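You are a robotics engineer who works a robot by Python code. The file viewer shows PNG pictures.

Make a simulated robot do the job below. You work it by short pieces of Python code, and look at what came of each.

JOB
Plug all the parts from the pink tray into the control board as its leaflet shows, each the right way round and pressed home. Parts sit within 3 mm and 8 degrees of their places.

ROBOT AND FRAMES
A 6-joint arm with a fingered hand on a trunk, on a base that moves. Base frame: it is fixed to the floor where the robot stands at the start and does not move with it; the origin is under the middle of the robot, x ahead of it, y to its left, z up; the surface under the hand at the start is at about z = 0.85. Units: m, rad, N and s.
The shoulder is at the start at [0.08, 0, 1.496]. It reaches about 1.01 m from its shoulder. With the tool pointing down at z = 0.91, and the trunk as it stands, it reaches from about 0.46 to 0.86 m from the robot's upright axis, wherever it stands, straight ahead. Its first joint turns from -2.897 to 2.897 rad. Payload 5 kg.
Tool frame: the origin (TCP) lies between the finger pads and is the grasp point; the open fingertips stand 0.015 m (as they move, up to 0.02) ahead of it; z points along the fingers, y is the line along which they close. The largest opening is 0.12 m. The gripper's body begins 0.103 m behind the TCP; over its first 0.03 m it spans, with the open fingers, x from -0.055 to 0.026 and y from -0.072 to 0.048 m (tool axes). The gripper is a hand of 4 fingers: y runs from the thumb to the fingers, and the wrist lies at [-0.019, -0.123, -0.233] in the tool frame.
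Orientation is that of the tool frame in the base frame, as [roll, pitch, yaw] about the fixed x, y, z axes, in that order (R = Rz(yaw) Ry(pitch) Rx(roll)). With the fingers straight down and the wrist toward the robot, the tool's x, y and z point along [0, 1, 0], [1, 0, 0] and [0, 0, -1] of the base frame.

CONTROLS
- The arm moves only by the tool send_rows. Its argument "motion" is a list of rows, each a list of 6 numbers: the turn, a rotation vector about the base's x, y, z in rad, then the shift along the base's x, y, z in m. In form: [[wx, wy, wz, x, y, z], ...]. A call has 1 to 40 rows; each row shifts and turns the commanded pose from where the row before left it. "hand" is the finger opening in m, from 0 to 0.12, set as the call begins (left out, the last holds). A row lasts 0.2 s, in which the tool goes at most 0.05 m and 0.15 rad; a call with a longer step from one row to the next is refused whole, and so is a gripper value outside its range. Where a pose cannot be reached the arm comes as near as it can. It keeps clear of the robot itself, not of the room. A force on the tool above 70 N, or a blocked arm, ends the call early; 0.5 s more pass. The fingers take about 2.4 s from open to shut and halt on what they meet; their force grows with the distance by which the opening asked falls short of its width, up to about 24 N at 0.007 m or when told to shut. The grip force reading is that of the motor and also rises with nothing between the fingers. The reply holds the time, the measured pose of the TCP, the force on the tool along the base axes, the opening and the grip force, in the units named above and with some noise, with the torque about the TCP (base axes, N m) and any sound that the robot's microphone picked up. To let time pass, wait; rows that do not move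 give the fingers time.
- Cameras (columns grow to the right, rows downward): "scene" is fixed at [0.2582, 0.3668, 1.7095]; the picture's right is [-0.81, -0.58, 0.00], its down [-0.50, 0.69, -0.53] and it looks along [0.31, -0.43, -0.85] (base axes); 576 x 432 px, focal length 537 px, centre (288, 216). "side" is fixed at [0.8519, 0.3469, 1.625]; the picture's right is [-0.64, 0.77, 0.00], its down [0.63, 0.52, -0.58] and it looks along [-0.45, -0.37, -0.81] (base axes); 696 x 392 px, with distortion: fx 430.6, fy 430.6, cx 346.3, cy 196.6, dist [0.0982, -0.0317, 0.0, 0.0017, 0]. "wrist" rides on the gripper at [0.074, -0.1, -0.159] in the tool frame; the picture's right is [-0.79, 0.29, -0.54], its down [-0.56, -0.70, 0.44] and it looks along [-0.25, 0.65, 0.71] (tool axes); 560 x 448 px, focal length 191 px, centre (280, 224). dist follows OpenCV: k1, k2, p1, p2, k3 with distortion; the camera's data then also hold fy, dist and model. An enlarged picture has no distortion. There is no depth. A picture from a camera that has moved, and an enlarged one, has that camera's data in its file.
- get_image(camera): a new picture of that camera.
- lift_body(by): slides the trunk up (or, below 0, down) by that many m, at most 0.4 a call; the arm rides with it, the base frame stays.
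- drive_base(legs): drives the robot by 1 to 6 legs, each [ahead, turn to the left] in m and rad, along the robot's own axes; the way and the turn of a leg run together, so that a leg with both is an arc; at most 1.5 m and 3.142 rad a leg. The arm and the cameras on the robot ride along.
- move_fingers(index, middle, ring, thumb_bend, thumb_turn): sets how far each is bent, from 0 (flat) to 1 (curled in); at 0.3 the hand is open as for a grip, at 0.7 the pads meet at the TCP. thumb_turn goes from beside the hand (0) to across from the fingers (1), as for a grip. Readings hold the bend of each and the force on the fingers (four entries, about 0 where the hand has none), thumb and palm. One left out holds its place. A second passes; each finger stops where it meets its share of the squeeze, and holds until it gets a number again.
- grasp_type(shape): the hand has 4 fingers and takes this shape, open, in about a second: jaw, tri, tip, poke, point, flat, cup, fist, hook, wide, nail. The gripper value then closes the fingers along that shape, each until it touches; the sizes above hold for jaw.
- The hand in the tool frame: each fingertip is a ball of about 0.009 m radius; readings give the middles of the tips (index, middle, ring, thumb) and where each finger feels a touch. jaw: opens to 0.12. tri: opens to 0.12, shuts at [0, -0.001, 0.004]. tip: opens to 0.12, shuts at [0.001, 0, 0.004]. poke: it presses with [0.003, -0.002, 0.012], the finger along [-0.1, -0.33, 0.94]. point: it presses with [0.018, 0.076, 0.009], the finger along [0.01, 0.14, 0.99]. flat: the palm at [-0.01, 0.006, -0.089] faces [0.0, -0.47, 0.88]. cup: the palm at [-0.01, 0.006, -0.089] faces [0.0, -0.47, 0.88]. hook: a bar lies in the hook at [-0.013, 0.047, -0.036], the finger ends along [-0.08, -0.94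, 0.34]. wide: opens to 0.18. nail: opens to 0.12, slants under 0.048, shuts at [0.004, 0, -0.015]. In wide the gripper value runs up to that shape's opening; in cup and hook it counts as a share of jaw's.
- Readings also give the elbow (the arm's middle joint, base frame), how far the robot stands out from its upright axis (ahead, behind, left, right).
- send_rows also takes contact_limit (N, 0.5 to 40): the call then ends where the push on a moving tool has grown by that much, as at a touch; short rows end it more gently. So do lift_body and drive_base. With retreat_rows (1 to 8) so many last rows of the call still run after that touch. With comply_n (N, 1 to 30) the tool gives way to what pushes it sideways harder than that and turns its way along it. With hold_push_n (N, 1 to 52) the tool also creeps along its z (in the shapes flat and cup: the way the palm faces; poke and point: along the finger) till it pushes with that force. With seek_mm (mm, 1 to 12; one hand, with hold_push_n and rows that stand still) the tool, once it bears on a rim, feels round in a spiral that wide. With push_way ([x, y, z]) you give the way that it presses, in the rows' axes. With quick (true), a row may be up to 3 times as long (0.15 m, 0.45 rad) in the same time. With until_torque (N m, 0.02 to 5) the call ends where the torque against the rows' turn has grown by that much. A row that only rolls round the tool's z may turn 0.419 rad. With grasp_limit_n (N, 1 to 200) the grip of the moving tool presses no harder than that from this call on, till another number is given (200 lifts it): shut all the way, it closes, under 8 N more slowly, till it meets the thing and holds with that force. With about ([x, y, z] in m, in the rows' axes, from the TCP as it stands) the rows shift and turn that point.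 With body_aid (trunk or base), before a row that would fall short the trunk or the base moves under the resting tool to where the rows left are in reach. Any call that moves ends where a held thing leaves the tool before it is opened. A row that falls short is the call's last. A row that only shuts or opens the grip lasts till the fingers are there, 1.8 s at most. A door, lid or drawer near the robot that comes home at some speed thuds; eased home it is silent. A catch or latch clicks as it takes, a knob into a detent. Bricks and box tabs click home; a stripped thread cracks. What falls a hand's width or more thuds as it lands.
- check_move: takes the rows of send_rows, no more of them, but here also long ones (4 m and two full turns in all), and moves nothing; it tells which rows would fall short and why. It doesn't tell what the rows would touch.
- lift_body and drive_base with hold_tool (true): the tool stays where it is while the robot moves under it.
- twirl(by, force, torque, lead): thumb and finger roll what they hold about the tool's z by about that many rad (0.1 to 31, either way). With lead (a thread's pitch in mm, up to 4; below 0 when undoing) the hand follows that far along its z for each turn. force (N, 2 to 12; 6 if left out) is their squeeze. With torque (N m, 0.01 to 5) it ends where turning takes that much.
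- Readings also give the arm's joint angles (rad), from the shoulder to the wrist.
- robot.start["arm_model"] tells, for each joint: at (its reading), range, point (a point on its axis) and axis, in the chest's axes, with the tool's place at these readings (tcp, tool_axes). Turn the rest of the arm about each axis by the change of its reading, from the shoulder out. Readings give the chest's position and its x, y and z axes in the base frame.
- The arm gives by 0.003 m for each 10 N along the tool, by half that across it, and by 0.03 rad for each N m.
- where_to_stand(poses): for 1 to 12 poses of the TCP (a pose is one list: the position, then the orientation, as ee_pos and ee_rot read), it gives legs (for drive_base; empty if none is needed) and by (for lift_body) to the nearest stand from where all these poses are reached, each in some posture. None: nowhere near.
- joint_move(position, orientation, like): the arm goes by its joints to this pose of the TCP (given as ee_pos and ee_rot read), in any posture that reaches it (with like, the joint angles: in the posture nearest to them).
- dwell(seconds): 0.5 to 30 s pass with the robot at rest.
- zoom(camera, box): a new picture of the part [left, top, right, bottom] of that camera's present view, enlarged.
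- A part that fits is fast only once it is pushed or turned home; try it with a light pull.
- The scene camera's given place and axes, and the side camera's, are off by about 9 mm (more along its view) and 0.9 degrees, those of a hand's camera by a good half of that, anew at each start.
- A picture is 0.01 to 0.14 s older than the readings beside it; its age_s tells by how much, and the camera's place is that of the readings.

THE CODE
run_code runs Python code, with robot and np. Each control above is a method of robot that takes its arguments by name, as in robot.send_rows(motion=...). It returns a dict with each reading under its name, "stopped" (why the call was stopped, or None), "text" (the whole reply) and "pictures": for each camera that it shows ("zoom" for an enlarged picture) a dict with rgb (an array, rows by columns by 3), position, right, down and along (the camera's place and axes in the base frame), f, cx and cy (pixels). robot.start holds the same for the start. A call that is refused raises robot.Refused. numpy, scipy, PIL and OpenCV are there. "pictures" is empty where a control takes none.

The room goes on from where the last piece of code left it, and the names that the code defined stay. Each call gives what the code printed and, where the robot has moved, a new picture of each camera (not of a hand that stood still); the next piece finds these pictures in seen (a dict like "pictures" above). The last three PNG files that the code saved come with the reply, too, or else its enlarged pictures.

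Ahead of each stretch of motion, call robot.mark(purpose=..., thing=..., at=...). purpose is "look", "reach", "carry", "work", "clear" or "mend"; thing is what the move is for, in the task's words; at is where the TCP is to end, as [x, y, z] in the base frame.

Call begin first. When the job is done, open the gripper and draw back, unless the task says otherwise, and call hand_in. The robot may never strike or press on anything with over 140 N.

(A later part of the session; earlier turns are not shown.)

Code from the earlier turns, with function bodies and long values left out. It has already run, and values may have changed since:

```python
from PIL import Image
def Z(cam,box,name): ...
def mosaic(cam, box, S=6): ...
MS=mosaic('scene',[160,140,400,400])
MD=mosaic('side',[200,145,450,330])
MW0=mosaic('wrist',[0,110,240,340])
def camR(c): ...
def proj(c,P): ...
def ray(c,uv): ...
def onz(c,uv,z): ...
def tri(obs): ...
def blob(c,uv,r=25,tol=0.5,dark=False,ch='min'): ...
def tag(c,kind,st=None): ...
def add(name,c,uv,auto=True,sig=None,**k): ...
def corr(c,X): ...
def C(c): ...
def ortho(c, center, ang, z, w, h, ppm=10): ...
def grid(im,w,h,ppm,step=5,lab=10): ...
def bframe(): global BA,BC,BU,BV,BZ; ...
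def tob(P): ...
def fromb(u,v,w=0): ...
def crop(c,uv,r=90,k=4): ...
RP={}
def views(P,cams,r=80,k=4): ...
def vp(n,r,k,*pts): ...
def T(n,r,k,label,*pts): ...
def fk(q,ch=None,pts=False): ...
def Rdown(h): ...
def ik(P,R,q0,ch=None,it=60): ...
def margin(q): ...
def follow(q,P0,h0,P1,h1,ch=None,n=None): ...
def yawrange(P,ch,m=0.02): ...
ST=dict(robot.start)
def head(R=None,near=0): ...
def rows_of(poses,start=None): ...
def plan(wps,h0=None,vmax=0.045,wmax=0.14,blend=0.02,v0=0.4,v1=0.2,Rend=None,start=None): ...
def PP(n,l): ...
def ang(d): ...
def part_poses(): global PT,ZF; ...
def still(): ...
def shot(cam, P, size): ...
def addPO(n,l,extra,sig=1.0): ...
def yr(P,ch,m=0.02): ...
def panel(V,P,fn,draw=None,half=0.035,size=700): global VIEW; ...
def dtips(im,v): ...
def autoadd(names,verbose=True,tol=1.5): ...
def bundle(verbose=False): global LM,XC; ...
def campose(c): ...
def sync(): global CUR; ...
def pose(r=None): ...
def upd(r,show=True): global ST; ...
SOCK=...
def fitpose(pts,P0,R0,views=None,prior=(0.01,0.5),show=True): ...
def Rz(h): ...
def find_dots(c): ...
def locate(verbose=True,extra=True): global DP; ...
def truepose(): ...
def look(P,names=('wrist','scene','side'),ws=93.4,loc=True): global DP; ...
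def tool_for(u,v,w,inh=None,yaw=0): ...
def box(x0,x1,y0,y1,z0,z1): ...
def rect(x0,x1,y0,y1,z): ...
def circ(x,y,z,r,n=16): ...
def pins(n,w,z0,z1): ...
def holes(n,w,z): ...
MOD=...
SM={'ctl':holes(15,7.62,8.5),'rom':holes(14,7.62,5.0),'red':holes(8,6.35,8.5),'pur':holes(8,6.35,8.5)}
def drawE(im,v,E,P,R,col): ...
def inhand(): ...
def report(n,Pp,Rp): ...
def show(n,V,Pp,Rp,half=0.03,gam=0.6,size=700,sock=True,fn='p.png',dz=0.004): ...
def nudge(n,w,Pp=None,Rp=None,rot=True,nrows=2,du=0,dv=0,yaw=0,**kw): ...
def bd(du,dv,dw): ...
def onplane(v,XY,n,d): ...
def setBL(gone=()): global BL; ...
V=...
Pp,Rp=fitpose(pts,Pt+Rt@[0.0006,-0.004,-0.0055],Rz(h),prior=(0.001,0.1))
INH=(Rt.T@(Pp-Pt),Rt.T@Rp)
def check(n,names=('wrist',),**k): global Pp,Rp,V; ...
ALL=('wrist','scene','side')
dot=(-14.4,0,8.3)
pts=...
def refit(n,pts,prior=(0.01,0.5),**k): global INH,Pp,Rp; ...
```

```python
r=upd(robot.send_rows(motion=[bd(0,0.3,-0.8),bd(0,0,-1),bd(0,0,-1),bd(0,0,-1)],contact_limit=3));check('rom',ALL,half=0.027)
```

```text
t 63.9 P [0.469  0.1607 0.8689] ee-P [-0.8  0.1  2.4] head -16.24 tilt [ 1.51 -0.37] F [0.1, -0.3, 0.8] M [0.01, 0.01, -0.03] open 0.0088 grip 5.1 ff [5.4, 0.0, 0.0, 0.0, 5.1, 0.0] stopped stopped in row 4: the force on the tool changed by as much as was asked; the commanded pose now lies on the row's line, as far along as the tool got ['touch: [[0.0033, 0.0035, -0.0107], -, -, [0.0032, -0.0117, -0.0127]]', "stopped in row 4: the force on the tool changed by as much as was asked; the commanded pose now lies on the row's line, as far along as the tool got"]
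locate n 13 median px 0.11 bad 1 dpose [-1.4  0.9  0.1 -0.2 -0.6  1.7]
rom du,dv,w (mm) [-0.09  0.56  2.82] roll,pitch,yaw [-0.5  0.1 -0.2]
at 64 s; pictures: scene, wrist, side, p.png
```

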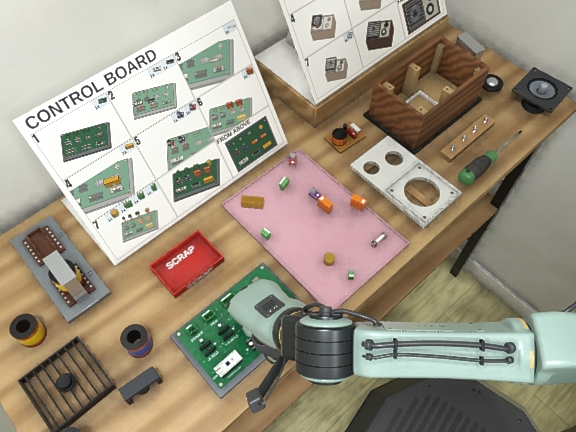

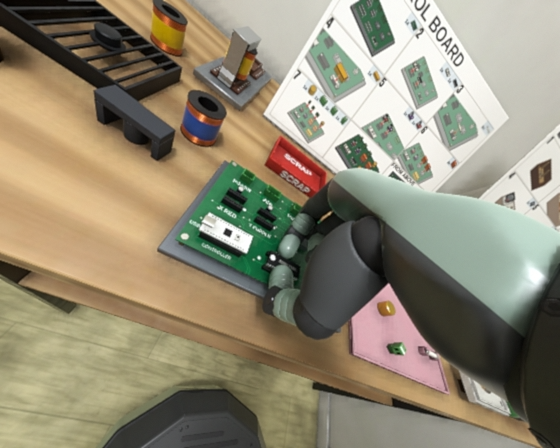

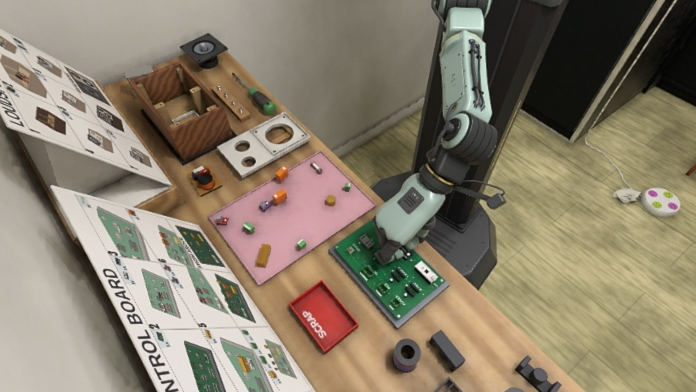

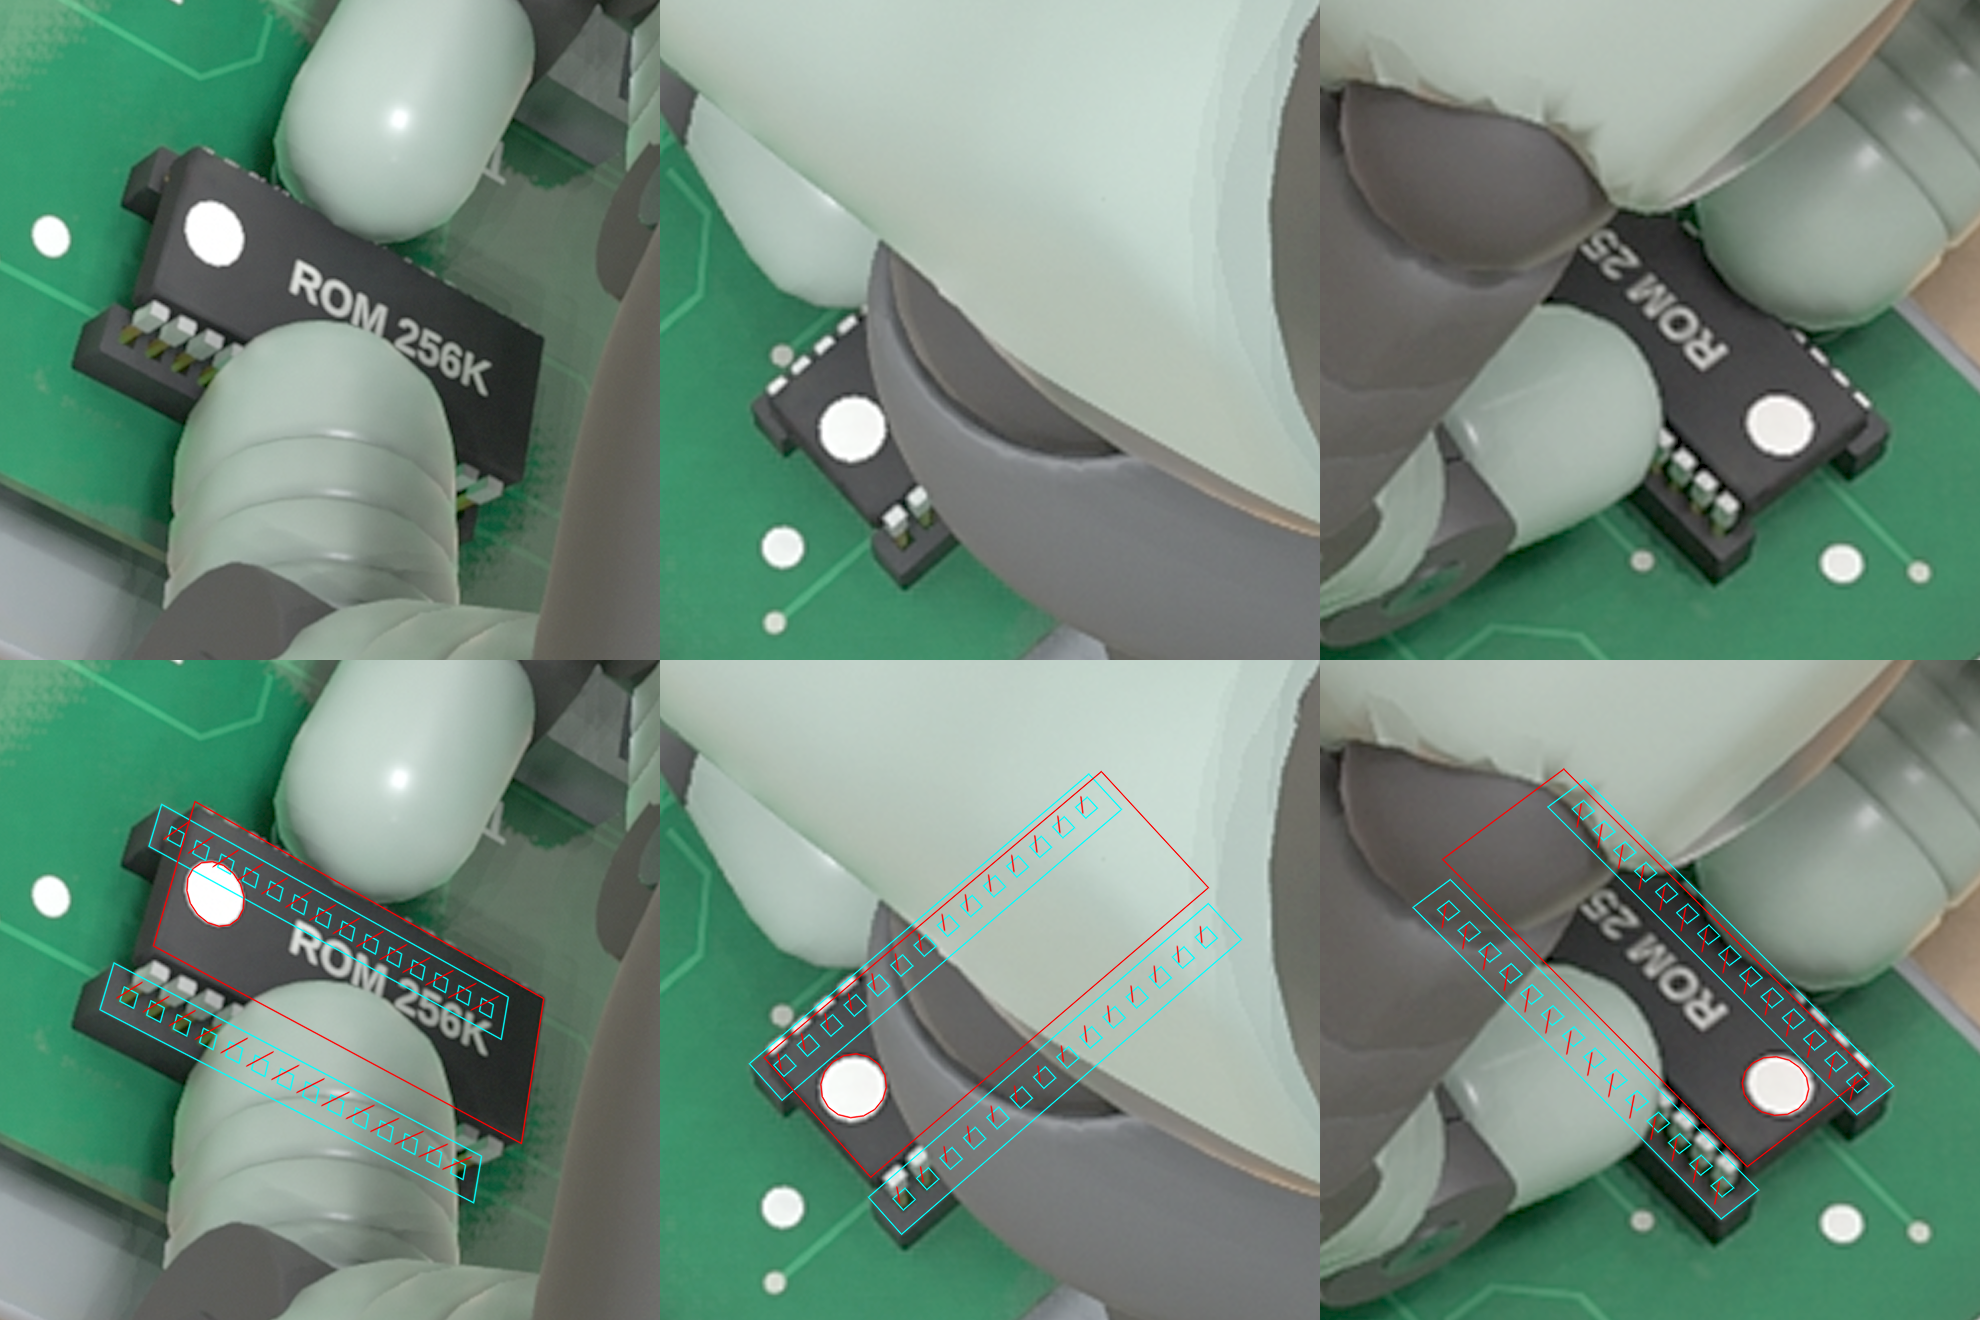

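```python
def topress(n,wtop,clear=2.5,pp=(0.0075,0.004,-0.005),du=0,dv=0,op=0.023,hd=None):
    Pt,Rt=truepose();Rn=Rdown(head(Rt) if hd is None else hd)
    G=fromb(SOCK[n][0]+du,SOCK[n][1]+dv,wtop+clear)-Rn@np.array(pp)
    robot.mark(purpose='work',thing=NAME[n],at=(G-[0,0,0.005]).tolist())
    upd(robot.send_rows(motion=[[0]*6],hand=op))
    ps=[(Pt+[0,0,(G[2]-Pt[2])*0.45],Rt),(np.r_[(Pt[:2]*0.6+G[:2]*0.4),Pt[2]+(G[2]-Pt[2])*0.9],Rt),(G,Rn)]
    upd(robot.send_rows(motion=rows_of(ps,(Pt,Rt))))
    upd(robot.send_rows(motion=[[0]*6],hand=0.0,grasp_limit_n=8))
NAME=dict(ctl='controller',rom='ROM chip',fuse='fuse',cover='fuse cover',red='red driver',pur='purple driver',rel1='relay K1',rel2='relay K2',p2='POWER plug',p3='PEN plug',p4='MOTORS plug',knob='SPEED knob')
topress('rom',2.9+8.2)
Pp,Rp=fromb(0,-40,2.9),Rz(np.degrees(BA))
V=look(Pp+[0,0,0.008],ALL);show('rom',V,Pp,Rp,size=660,half=0.027,dz=0.008)
Pt,Rt=truepose();print(tob(Pt+Rt@[0.0075,0.004,-0.005])-[0,-40,0])
```

```text
t 65.4 P [0.4691 0.1608 0.8686] ee-P [-0.8  0.1  2.5] head -16.25 tilt [ 1.5  -0.39] F [0.2, -0.3, -0.1] M [-0.01, -0.02, -0.02] open 0.0251 grip 0.1 ff [0.2, 0.1, 0.0, 0.0, 0.1, 0.0] stopped None ['mean force: [-0.2, -0.12, 0.27]']
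t 66.5 P [0.4584 0.1565 0.8794] ee-P [ 0.1 -0.3  0.2] head -16.31 tilt [0.49 0.19] F [-0.2, -0.1, 1.3] M [-0.02, 0.01, 0.01] open 0.024 grip 0.0 ff [0.0, 0.1, 0.1, 0.0, 0.1, 0.0] stopped None []
t 68.2 P [0.4585 0.1567 0.8793] ee-P [ 0.1 -0.3  0.1] head -16.31 tilt [0.46 0.18] F [0.3, -0.7, 1.0] M [0.02, 0.0, -0.04] open 0.0003 grip 8.6 ff [0.0, 0.0, 0.0, 0.0, 0.0, 0.0] stopped None ['mean force: [-0.37, 0.0, 0.04]']
locate n 17 median px 0.16 bad 2 dpose [-1.  -0.6  0.9  0.6 -0.9  0.3]
[ 0.4854 -0.0959 13.3613]
at 68 s; pictures: scene, wrist, side, p.png
```

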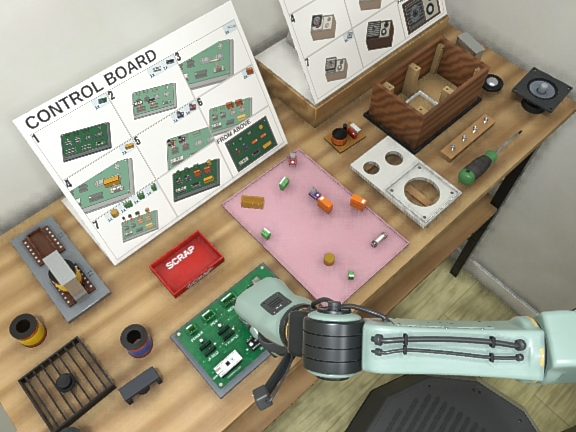

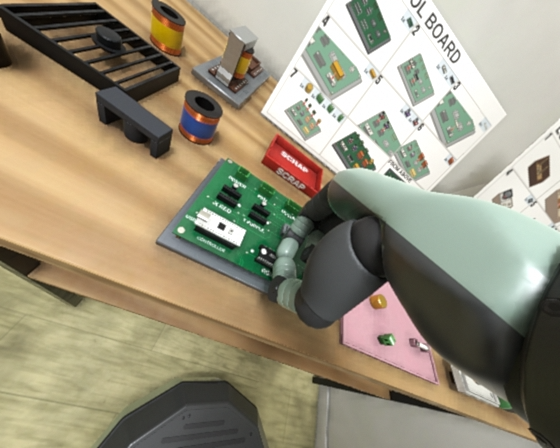

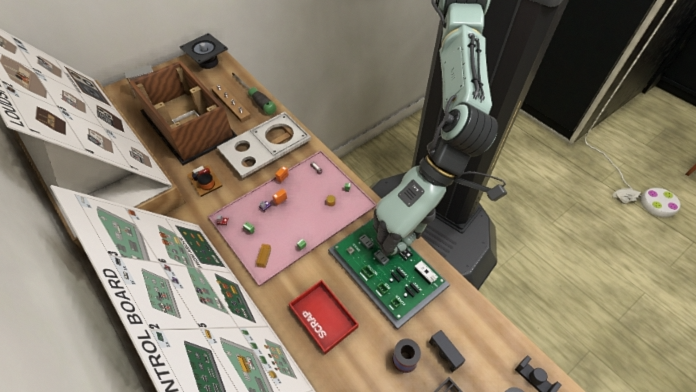

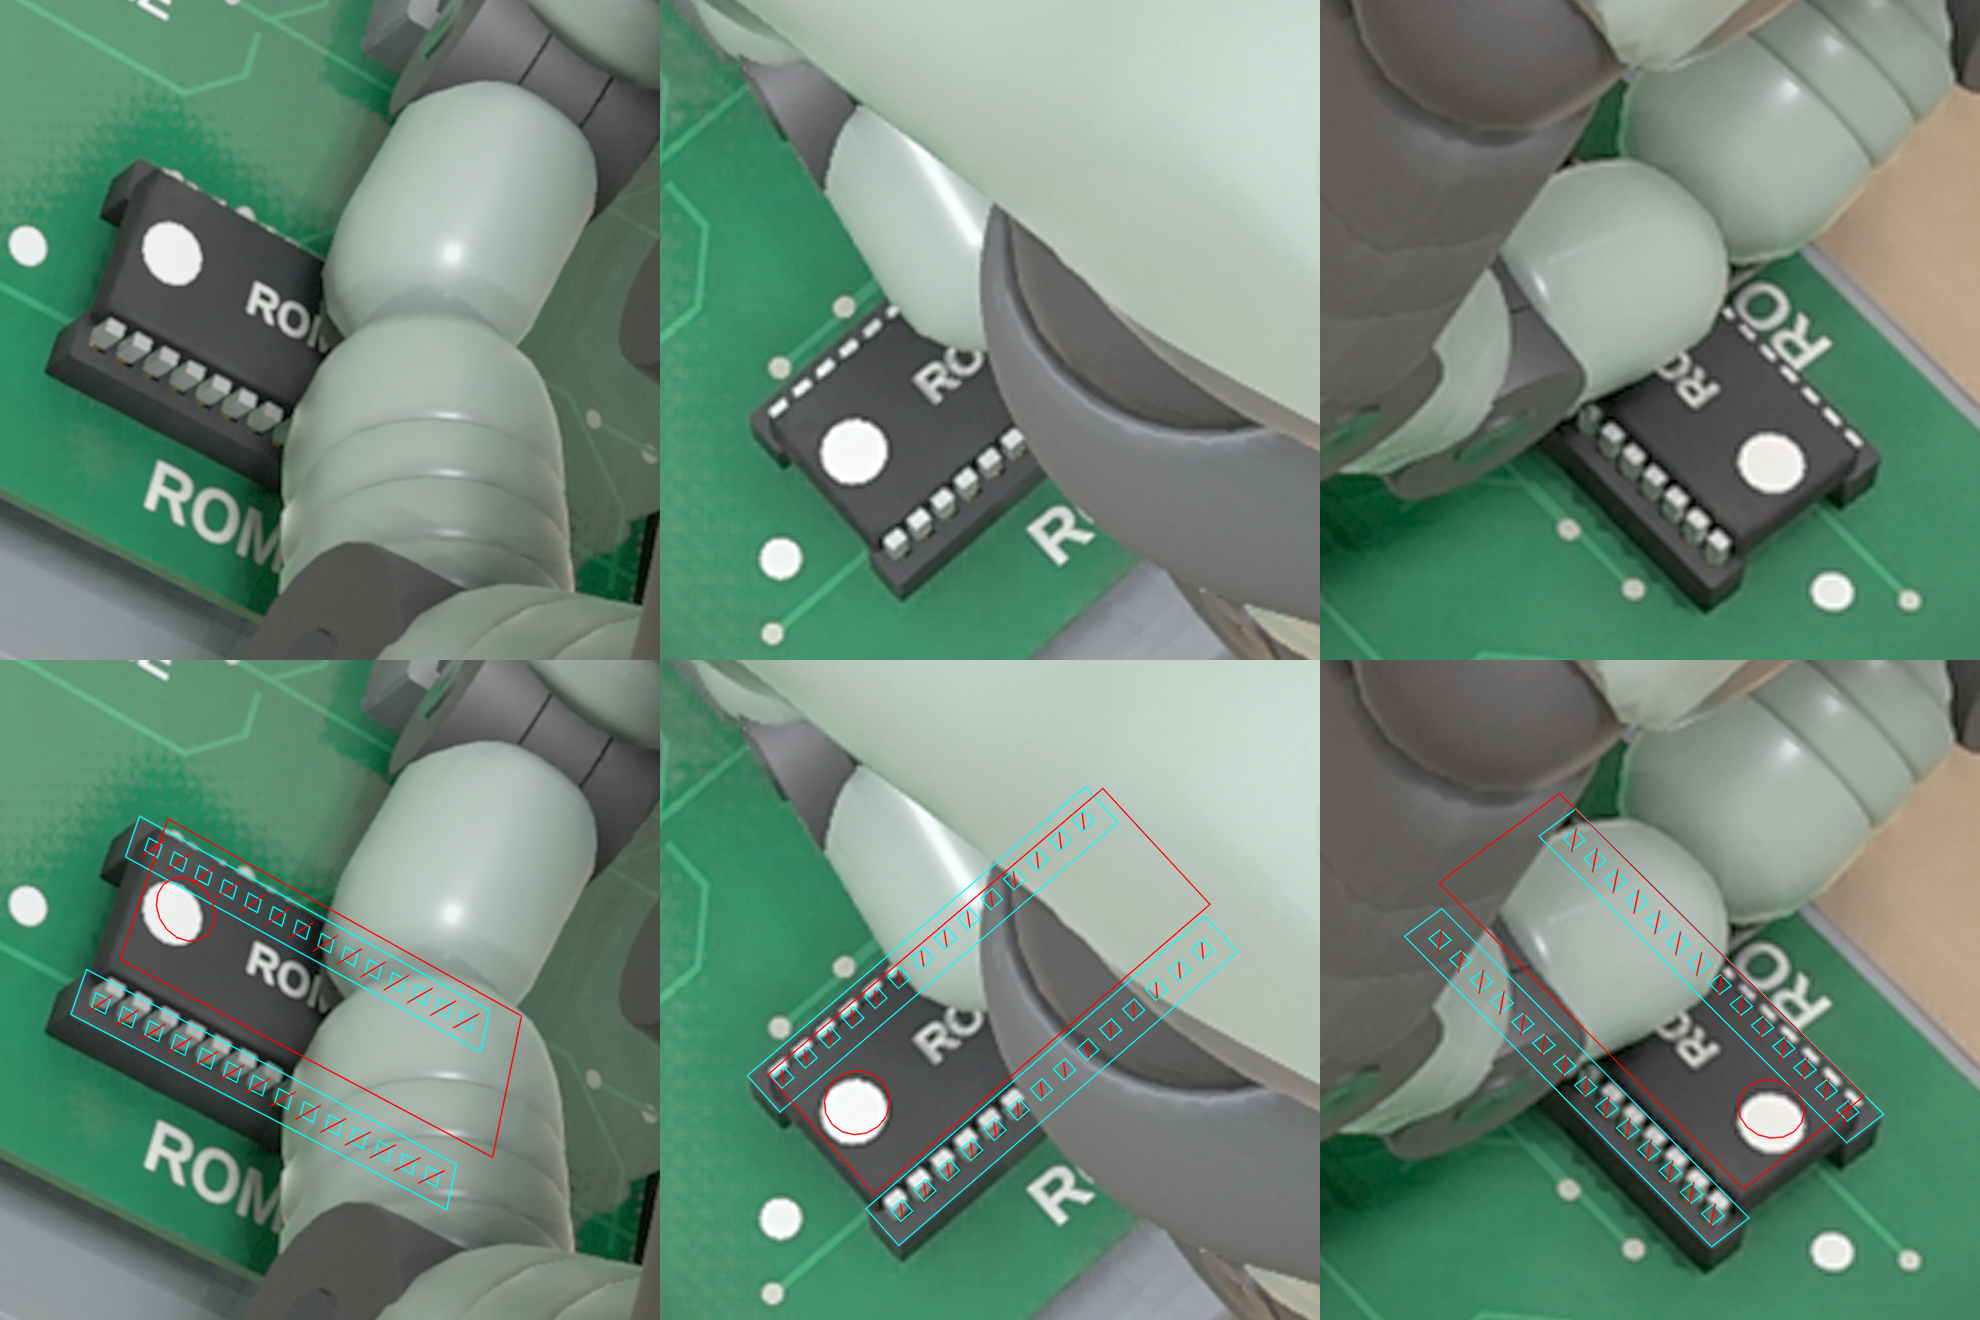

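```python
r=upd(robot.send_rows(motion=[bd(0,0,-3)]+[bd(0,0,-2)]*5,contact_limit=25))
Pp=fromb(0,-40,1.2);V=look(Pp+[0,0,0.008],ALL);show('rom',V,Pp,Rp,size=660,half=0.027,dz=0.008)
```

```text
t 69.6 P [0.4598 0.1555 0.8721] ee-P [-0.3  0.6  1.3] head -16.29 tilt [0.84 0.21] F [-1.5, -1.4, 17.2] M [0.12, -0.17, -0.02] open 0.0003 grip 7.6 ff [24.3, 0.0, 0.2, 0.0, 0.0, 0.0] stopped None ['touch: [[0.0072, 0.0043, -0.0107], -, -, -]', 'heard: snap']
locate n 15 median px 0.07 bad 1 dpose [-1.3  0.6  0.2  0.2 -0.2  2. ]
at 70 s; pictures: scene, wrist, side, p.png
```

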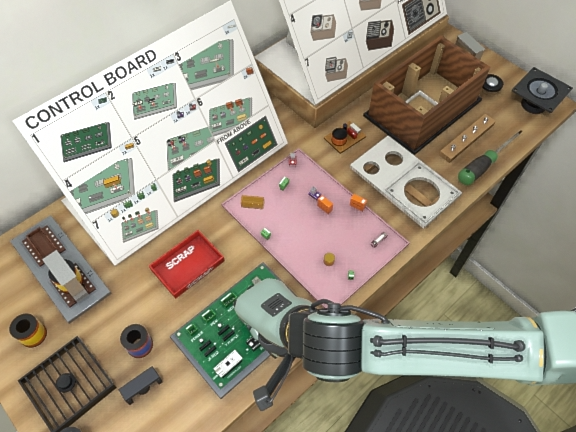

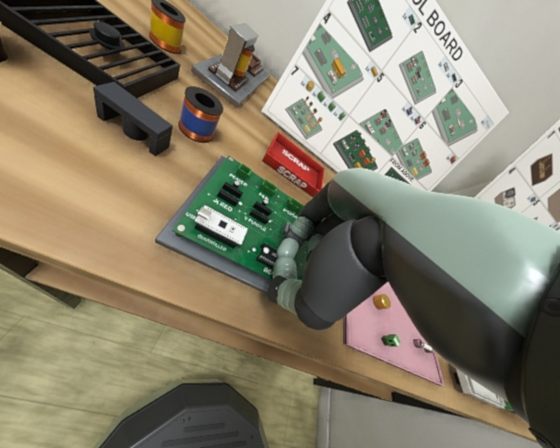

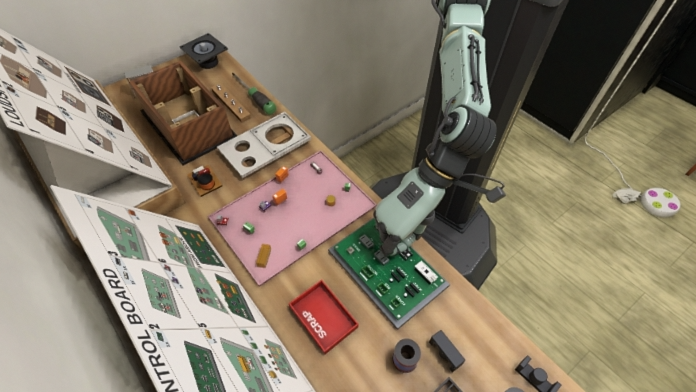

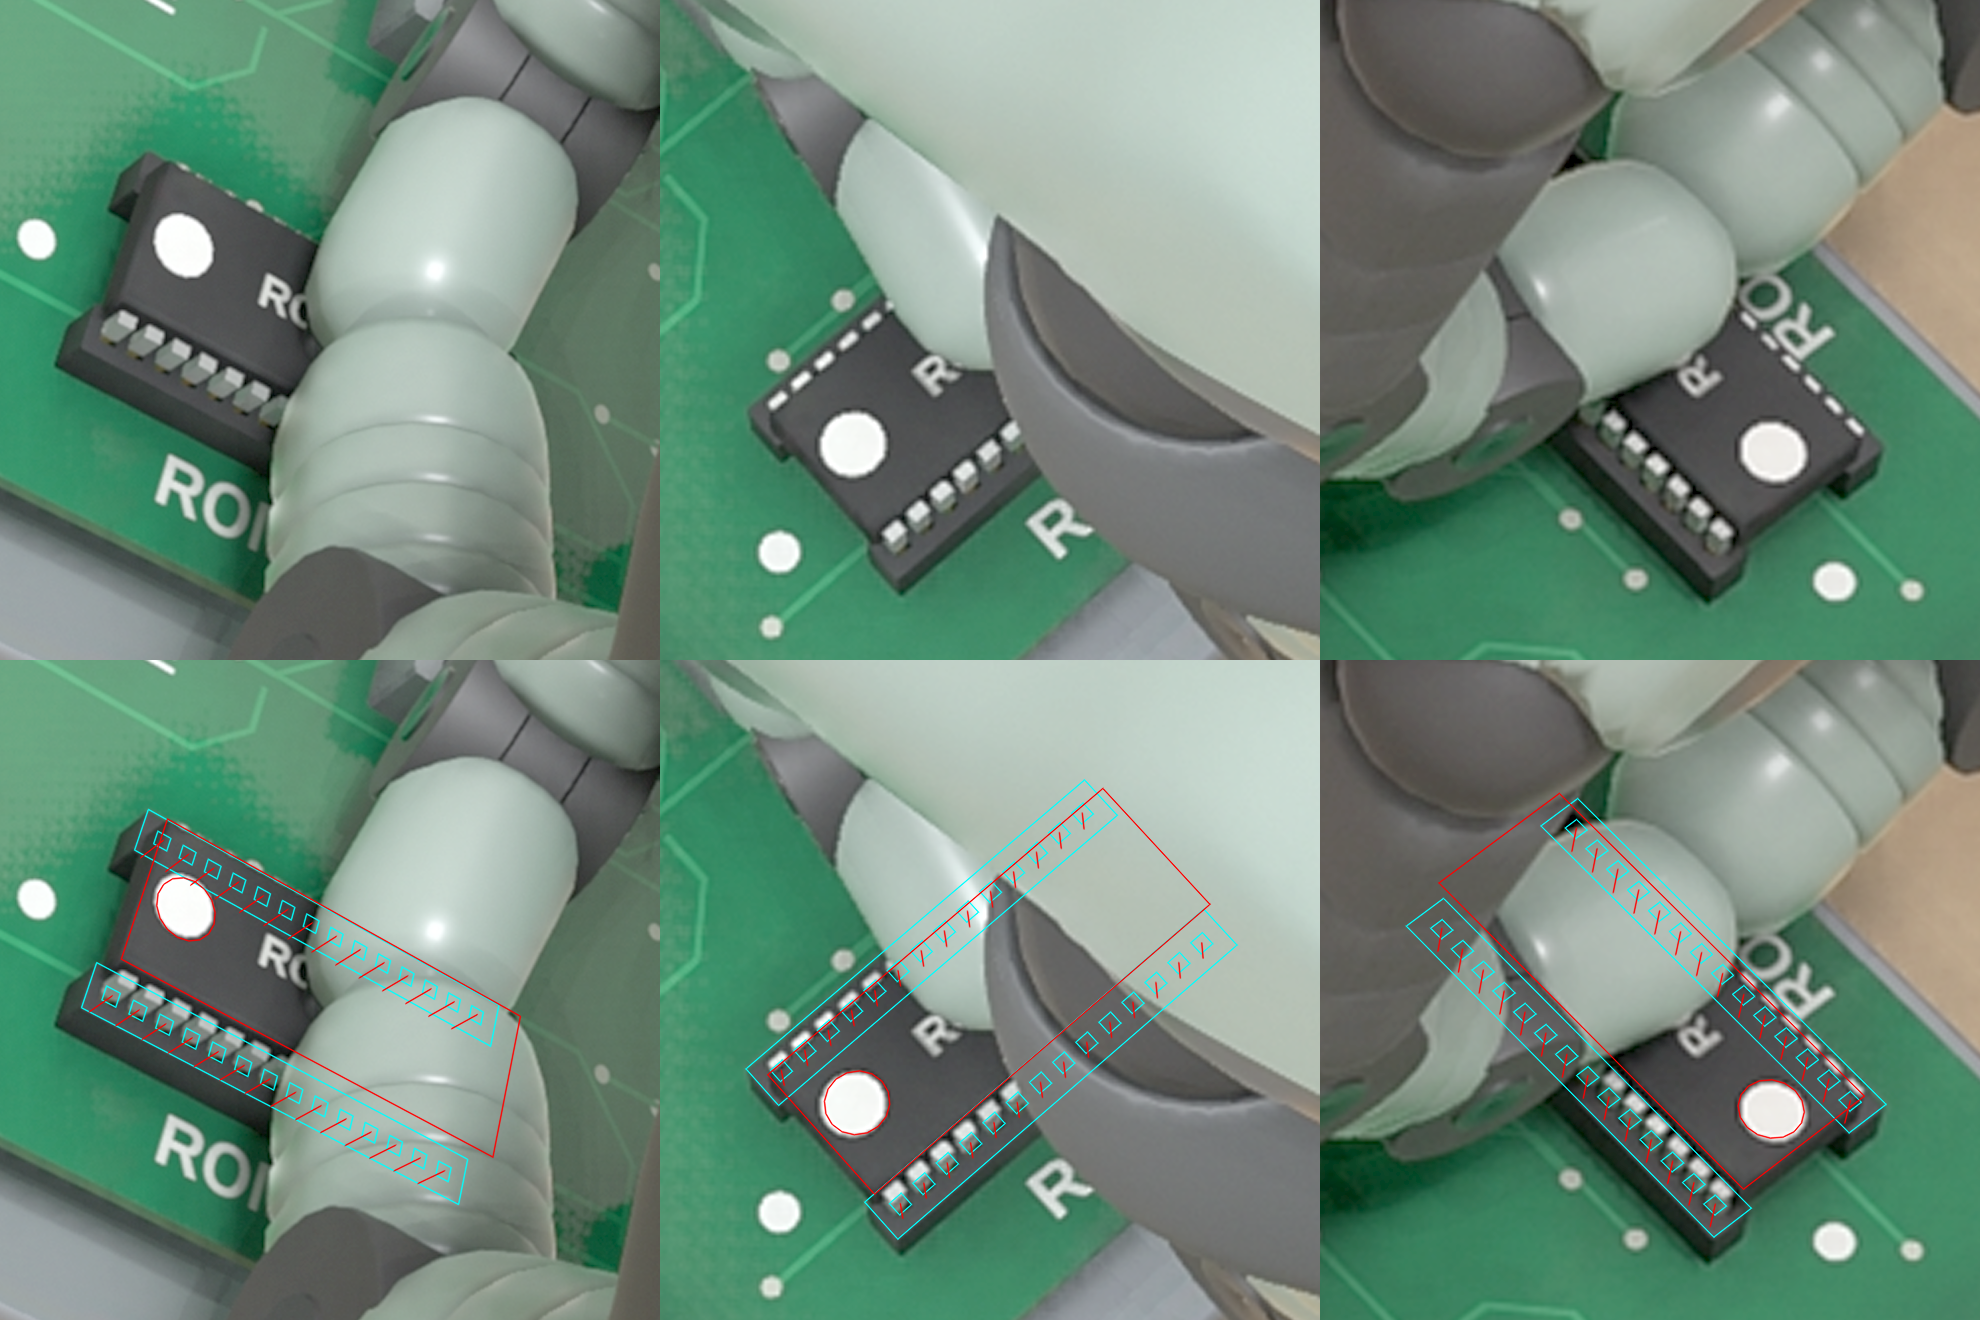

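```python
def tv(*XYs):
    P,e=tri([(VIEW[int(X//VIEW[0]['size'])],(X%VIEW[0]['size'],Y)) for X,Y in XYs]);return P,e
a=panel({'a':MS,'b':MD},fromb(60,-40,7),None,None,half=0.026,size=900);VH=list(VIEW)
fz=ZF+0.0075
oo=[ortho(c,RP['fuse']+[0.0008,0.0005,0],np.radians(-101),fz,44,24,13.6)[:326,:598] for c in (MS,MD,MW0)]
b=np.hstack([np.pad(grid(o,44,24,13.6,step=2,lab=4),((0,0),(0,2),(0,0))) for o in oo])
Image.fromarray(np.vstack([a,b])).save('p.png')
```

```text
at 70 s; pictures: p.png
```

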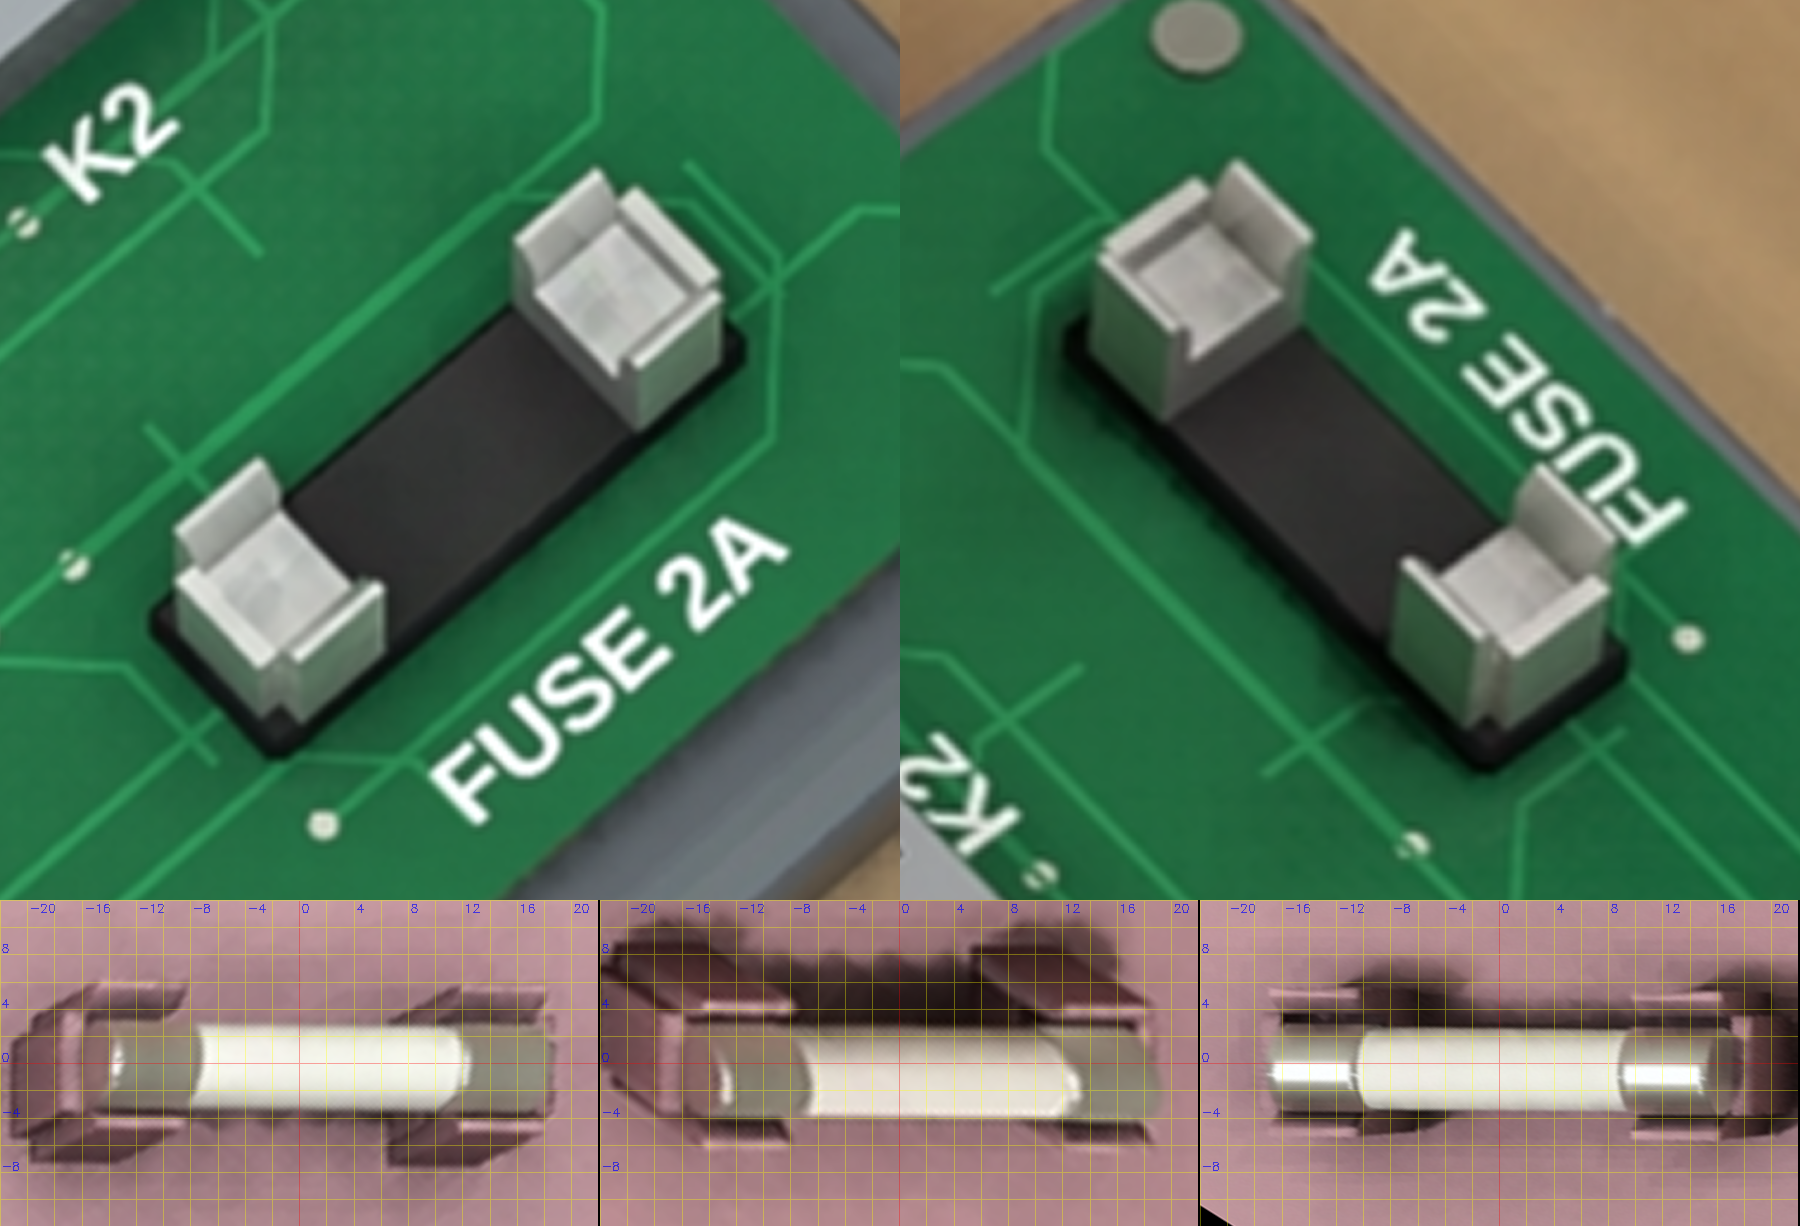

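```python
VIEW=VH
for nm,xy in [('top++',[(597,170),(1101,258)]),('top+ in',[(515,237),(1175,332)]),('top-+',[(176,530),(1479,640)]),('top+-',[(721,293),(1238,161)]),('top--',[(299,657),(1615,540)]),('floor',[(535,295),(1190,358)]),('floor2',[(616,375),(1280,294)]),('plate',[(640,430),(1303,330)])]:
    P_,e=tv(*xy);print(nm,(tob(P_)-[60,-40,0]).round(2),e.round(2))
oo=[]
F0=RP['fuse']+[0.0008,0.0005,0]
for dz in (0.0082,0.0092):
    oo.append(np.hstack([grid(ortho(c,F0,np.radians(-101),ZF+dz,44,16,15),44,16,15,step=2,lab=4) for c in (MS,MD,MW0)]))
Image.fromarray(np.vstack(oo)).save('p.png')
```

```text
top++ [16.38  5.29 12.92] [0.04 0.04]
top+ in [ 9.9   5.36 13.09] [0.12 0.12]
top-+ [-16.5    5.34  12.75] [0.03 0.03]
top+- [16.45 -5.25 13.03] [0.12 0.12]
top-- [-16.4   -5.16  12.75] [0.06 0.06]
floor [9.99 3.51 7.96] [0.13 0.13]
floor2 [10.03 -3.4   8.09] [0.04 0.04]
plate [10.   -5.35  2.56] [0.22 0.22]
at 70 s; pictures: p.png
```

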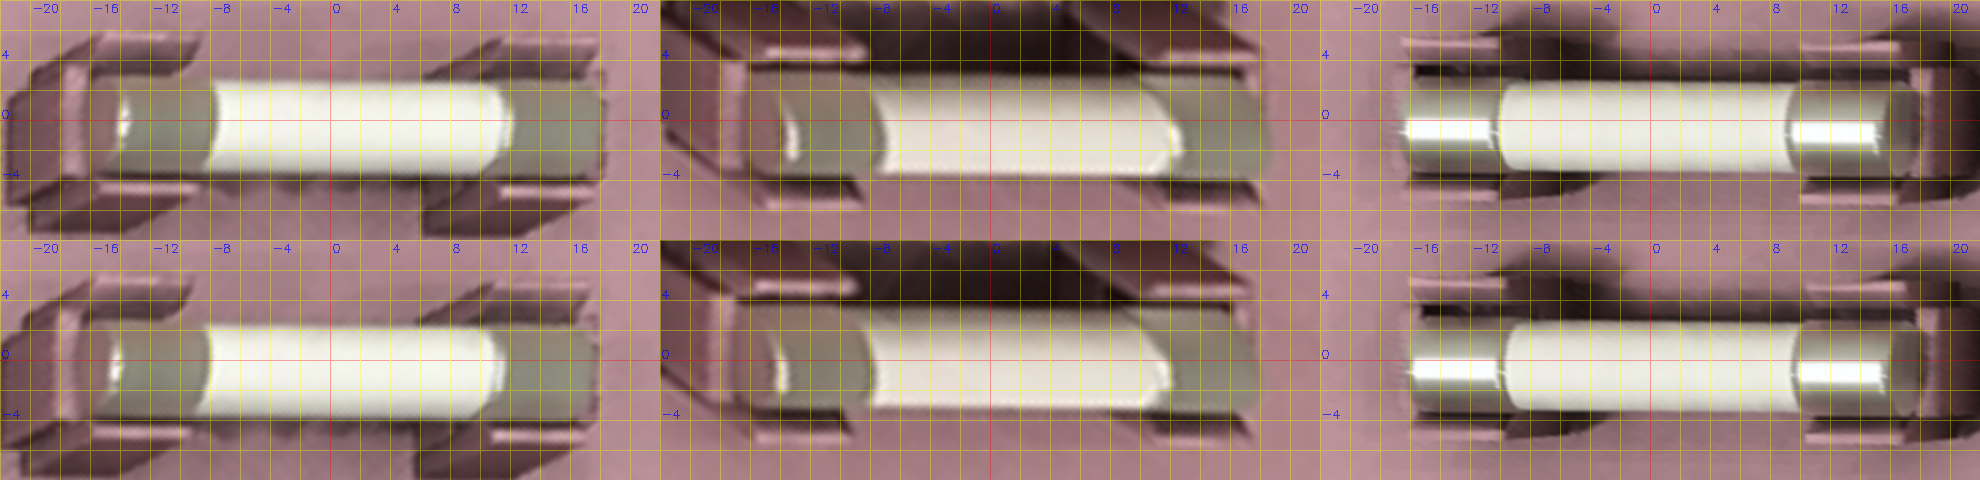

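```python
hf=-101.3;gf=F0+Rz(-101)@[0.0005,-0.00045,0];gf[2]=ZF+0.0082
def cmdpose():
    P,R=truepose();F=np.array(ST['contact_force']);F=np.where(np.abs(F)>1.5,F,0)
    return P-F*np.array([0.15,0.15,0.32])/1000,R
def go(wps,h0,hand=None,blend=0.015,Rend=None,lift0=True,**kw):
    st=cmdpose();ps=plan(wps,h0=h0,blend=blend,start=st,Rend=Rend);rows=rows_of(ps,st)
    t=robot.check_move(motion=rows)['text'].split('\n')[0]
    print(len(rows),'rows',t)
    if 'every row' not in t: raise RuntimeError(t)
    if hand is not None: kw['hand']=hand
    return upd(robot.send_rows(motion=rows,**kw))
hg=hf+90;Rg=Rdown(hg);G=np.r_[gf[:2],0]-Rg@[0.0038,-0.0015,0]
robot.mark(purpose='reach',thing='fuse',at=[float(G[0]),float(G[1]),0.848])
P,R=truepose()
r=go([(np.r_[P[:2]+[0,-0.008],0.897],-15),(np.r_[G[:2]+[0.004,0.025],0.889],hg),(np.r_[G[:2],0.864],hg)],-16,hand=0.019)
MOD['fuse']=[((-16,y,z),(16,y,z)) for y,z in ((3.15,0),(-3.15,0),(0,3.15))]+[((x,3.15*np.cos(a),3.15*np.sin(a)),(x,3.15*np.cos(a+np.pi/8),3.15*np.sin(a+np.pi/8))) for x in (-16,-9.6,9.6,16) for a in np.arange(16)*np.pi/8]
SM['fuse']=rect(10,16.4,-5.3,5.3,13)+rect(-16.4,-10,-5.3,5.3,13)
V=look(gf,ALL);show('fuse',V,gf,Rz(hf),size=660,half=0.03,sock=False)
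Pt,Rt=truepose();print(r['fingertips'],Rt.T@(gf-Pt)*1000)
```

```text
10 rows would fall short: row 4, 5, 6, 7, 8, 9, 10 (row 4: the arm would meet the robot's body; short by 0.043 m and 0.017 rad; the last pose is in reach with the trunk moved by -0.2 m; with body_aid the robot looks for a place from which the rows are in reach)
Traceback (most recent call last):
  File "code64", line 16, in <module>
    r=go([(np.r_[P[:2]+[0,-0.008],0.897],-15),(np.r_[G[:2]+[0.004,0.025],0.889],hg),(np.r_[G[:2],0.864],hg)],-16,hand=0.019)
  File "code64", line 10, in go
    if 'every row' not in t: raise RuntimeError(t)
                             ^^^^^^^^^^^^^^^^^^^^^
RuntimeError: would fall short: row 4, 5, 6, 7, 8, 9, 10 (row 4: the arm would meet the robot's body; short by 0.043 m and 0.017 rad; the last pose is in reach with the trunk moved by -0.2 m; with body_aid the robot looks for a place from which the rows are in reach)
at 70 s; pictures: scene, wrist, side
```

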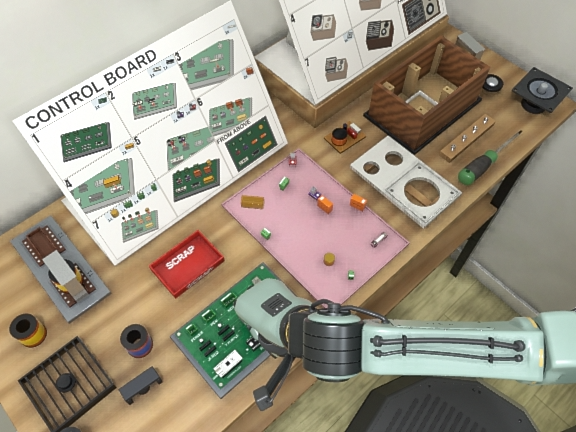

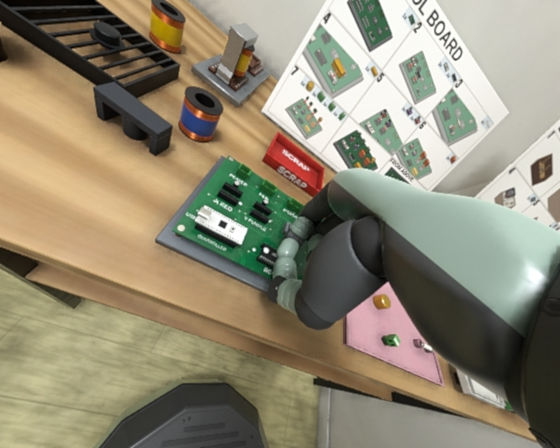

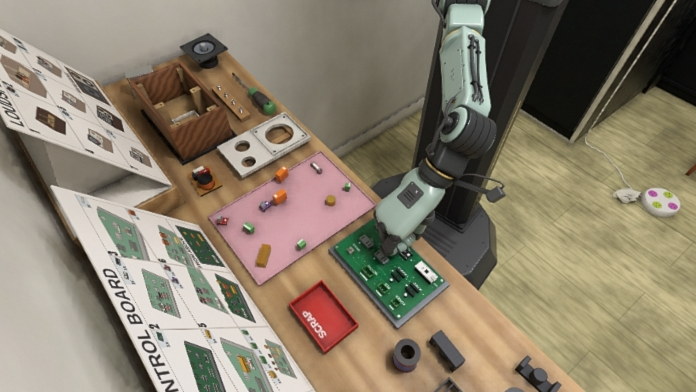

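```python
def seqtest(seq,dx=0,dz=0):
    ps=[];P,R=pose();h=head(R,near=-16);last=(P,h)
    for p,hh in seq:
        p=np.array(p,float)+[dx,0,-dz]
        n=int(abs(hh-last[1])//100)+1
        for s in np.linspace(0,1,n+1)[1:]: ps.append((last[0]*(1-s)+p*s,Rdown(last[1]*(1-s)+hh*s)))
        last=(p,hh)
    return robot.check_move(motion=rows_of(ps))['text'].split('\n')[0][:170]
def pp(n,hp,hb,zg,w,up=0.035):
    a=np.r_[(gf if n=='fuse' else PT[n][0])[:2],zg];b=fromb(*SOCK[n],w);u=np.array([0,0,up])
    return [(a+u,hp),(a,hp),(a+u,hp),(b+u*0.7,hb),(b,hb)]
J={'fuse':pp('fuse',-11,-11.5,0.848,-2),'cover':pp('cover',-59.5,-11.5,0.869,16),'redX':pp('red',35,168.5,0.876,26),'redA':pp('red',-55,78.5,0.876,26),'pur':pp('pur',-93,-11.5,0.876,26),'pur2':pp('pur',87,168.5,0.876,26),
'rel1':pp('rel1',83,-11.5,0.88,30),'rel2':pp('rel2',-85,-11.5,0.88,30),'p4':pp('p4',5,-11.5,0.873,22),'p4A':pp('p4',95,78.5,0.873,22),'p3':pp('p3',-96,-11.5,0.873,22),'p3A':pp('p3',-6,78.5,0.873,22),'p2A':pp('p2',31,-101.5,0.873,22),'p2X':pp('p2',121,-11.5,0.873,22),'knob':pp('knob',-11,-11.5,0.869,24)}
for dx in (0.05,0.075):
    print('dx',dx)
    for k,s in J.items(): print('  ',k,seqtest(s,dx))
```

```text
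dx 0.05
   fuse every row is in reach
   cover every row is in reach
   redX would fall short: row 5, 6 (row 5: the arm is stretched; short by 0.059 m and 0.332 rad; the last pose is in reach with the trunk moved by -0.1 m; with body_aid the robot
   redA every row is in reach
   pur every row is in reach
   pur2 would fall short: row 6 (row 6: the arm is stretched; short by 0.022 m and 0.0 rad; the last pose is in reach with the trunk moved by -0.05 m; with body_aid the robot loo
   rel1 every row is in reach
   rel2 every row is in reach
   p4 every row is in reach
   p4A would fall short: row 2, 3, 4, 5 (row 2: the arm is stretched; short by 0.026 m and 0.14 rad; another posture of the arm reaches the last pose; with body_aid the robot lo
   p3 every row is in reach
   p3A every row is in reach
   p2A would fall short: row 6 (row 6: the arm is stretched; short by 0.023 m and 0.017 rad; the last pose is in reach with the trunk moved by -0.05 m; with body_aid the robot l
   p2X would fall short: row 2, 4 (row 2: joint 5 at its end (1 is at the shoulder); short by 0.003 m and 0.035 rad; another posture of the arm reaches the last pose; with body_
   knob every row is in reach
dx 0.075
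   fuse every row is in reach
   cover every row is in reach
   redX would fall short: row 2, 5, 6 (row 2: the arm is stretched; short by 0.006 m and 0.0 rad; the last pose is in reach with the trunk moved by -0.1 m; with body_aid the robo
   redA every row is in reach
   pur every row is in reach
   pur2 would fall short: row 3, 5, 6 (row 3: the arm is stretched; short by 0.026 m and 0.0 rad; the last pose is in reach with the trunk moved by -0.1 m; with body_aid the robo
   rel1 every row is in reach
   rel2 every row is in reach
   p4 every row is in reach
   p4A would fall short: row 2, 3, 4, 5 (row 2: the arm is stretched; short by 0.044 m and 0.227 rad; another posture of the arm reaches the last pose; with body_aid the robot l
   p3 every row is in reach
   p3A every row is in reach
   p2A would fall short: row 5, 6 (row 5: the arm is stretched; short by 0.014 m and 0.122 rad; the last pose is in reach with the trunk moved by -0.1 m; with body_aid the robot
   p2X every row is in reach
   knob every row is in reach
at 70 s; pictures: scene, wrist, side
```

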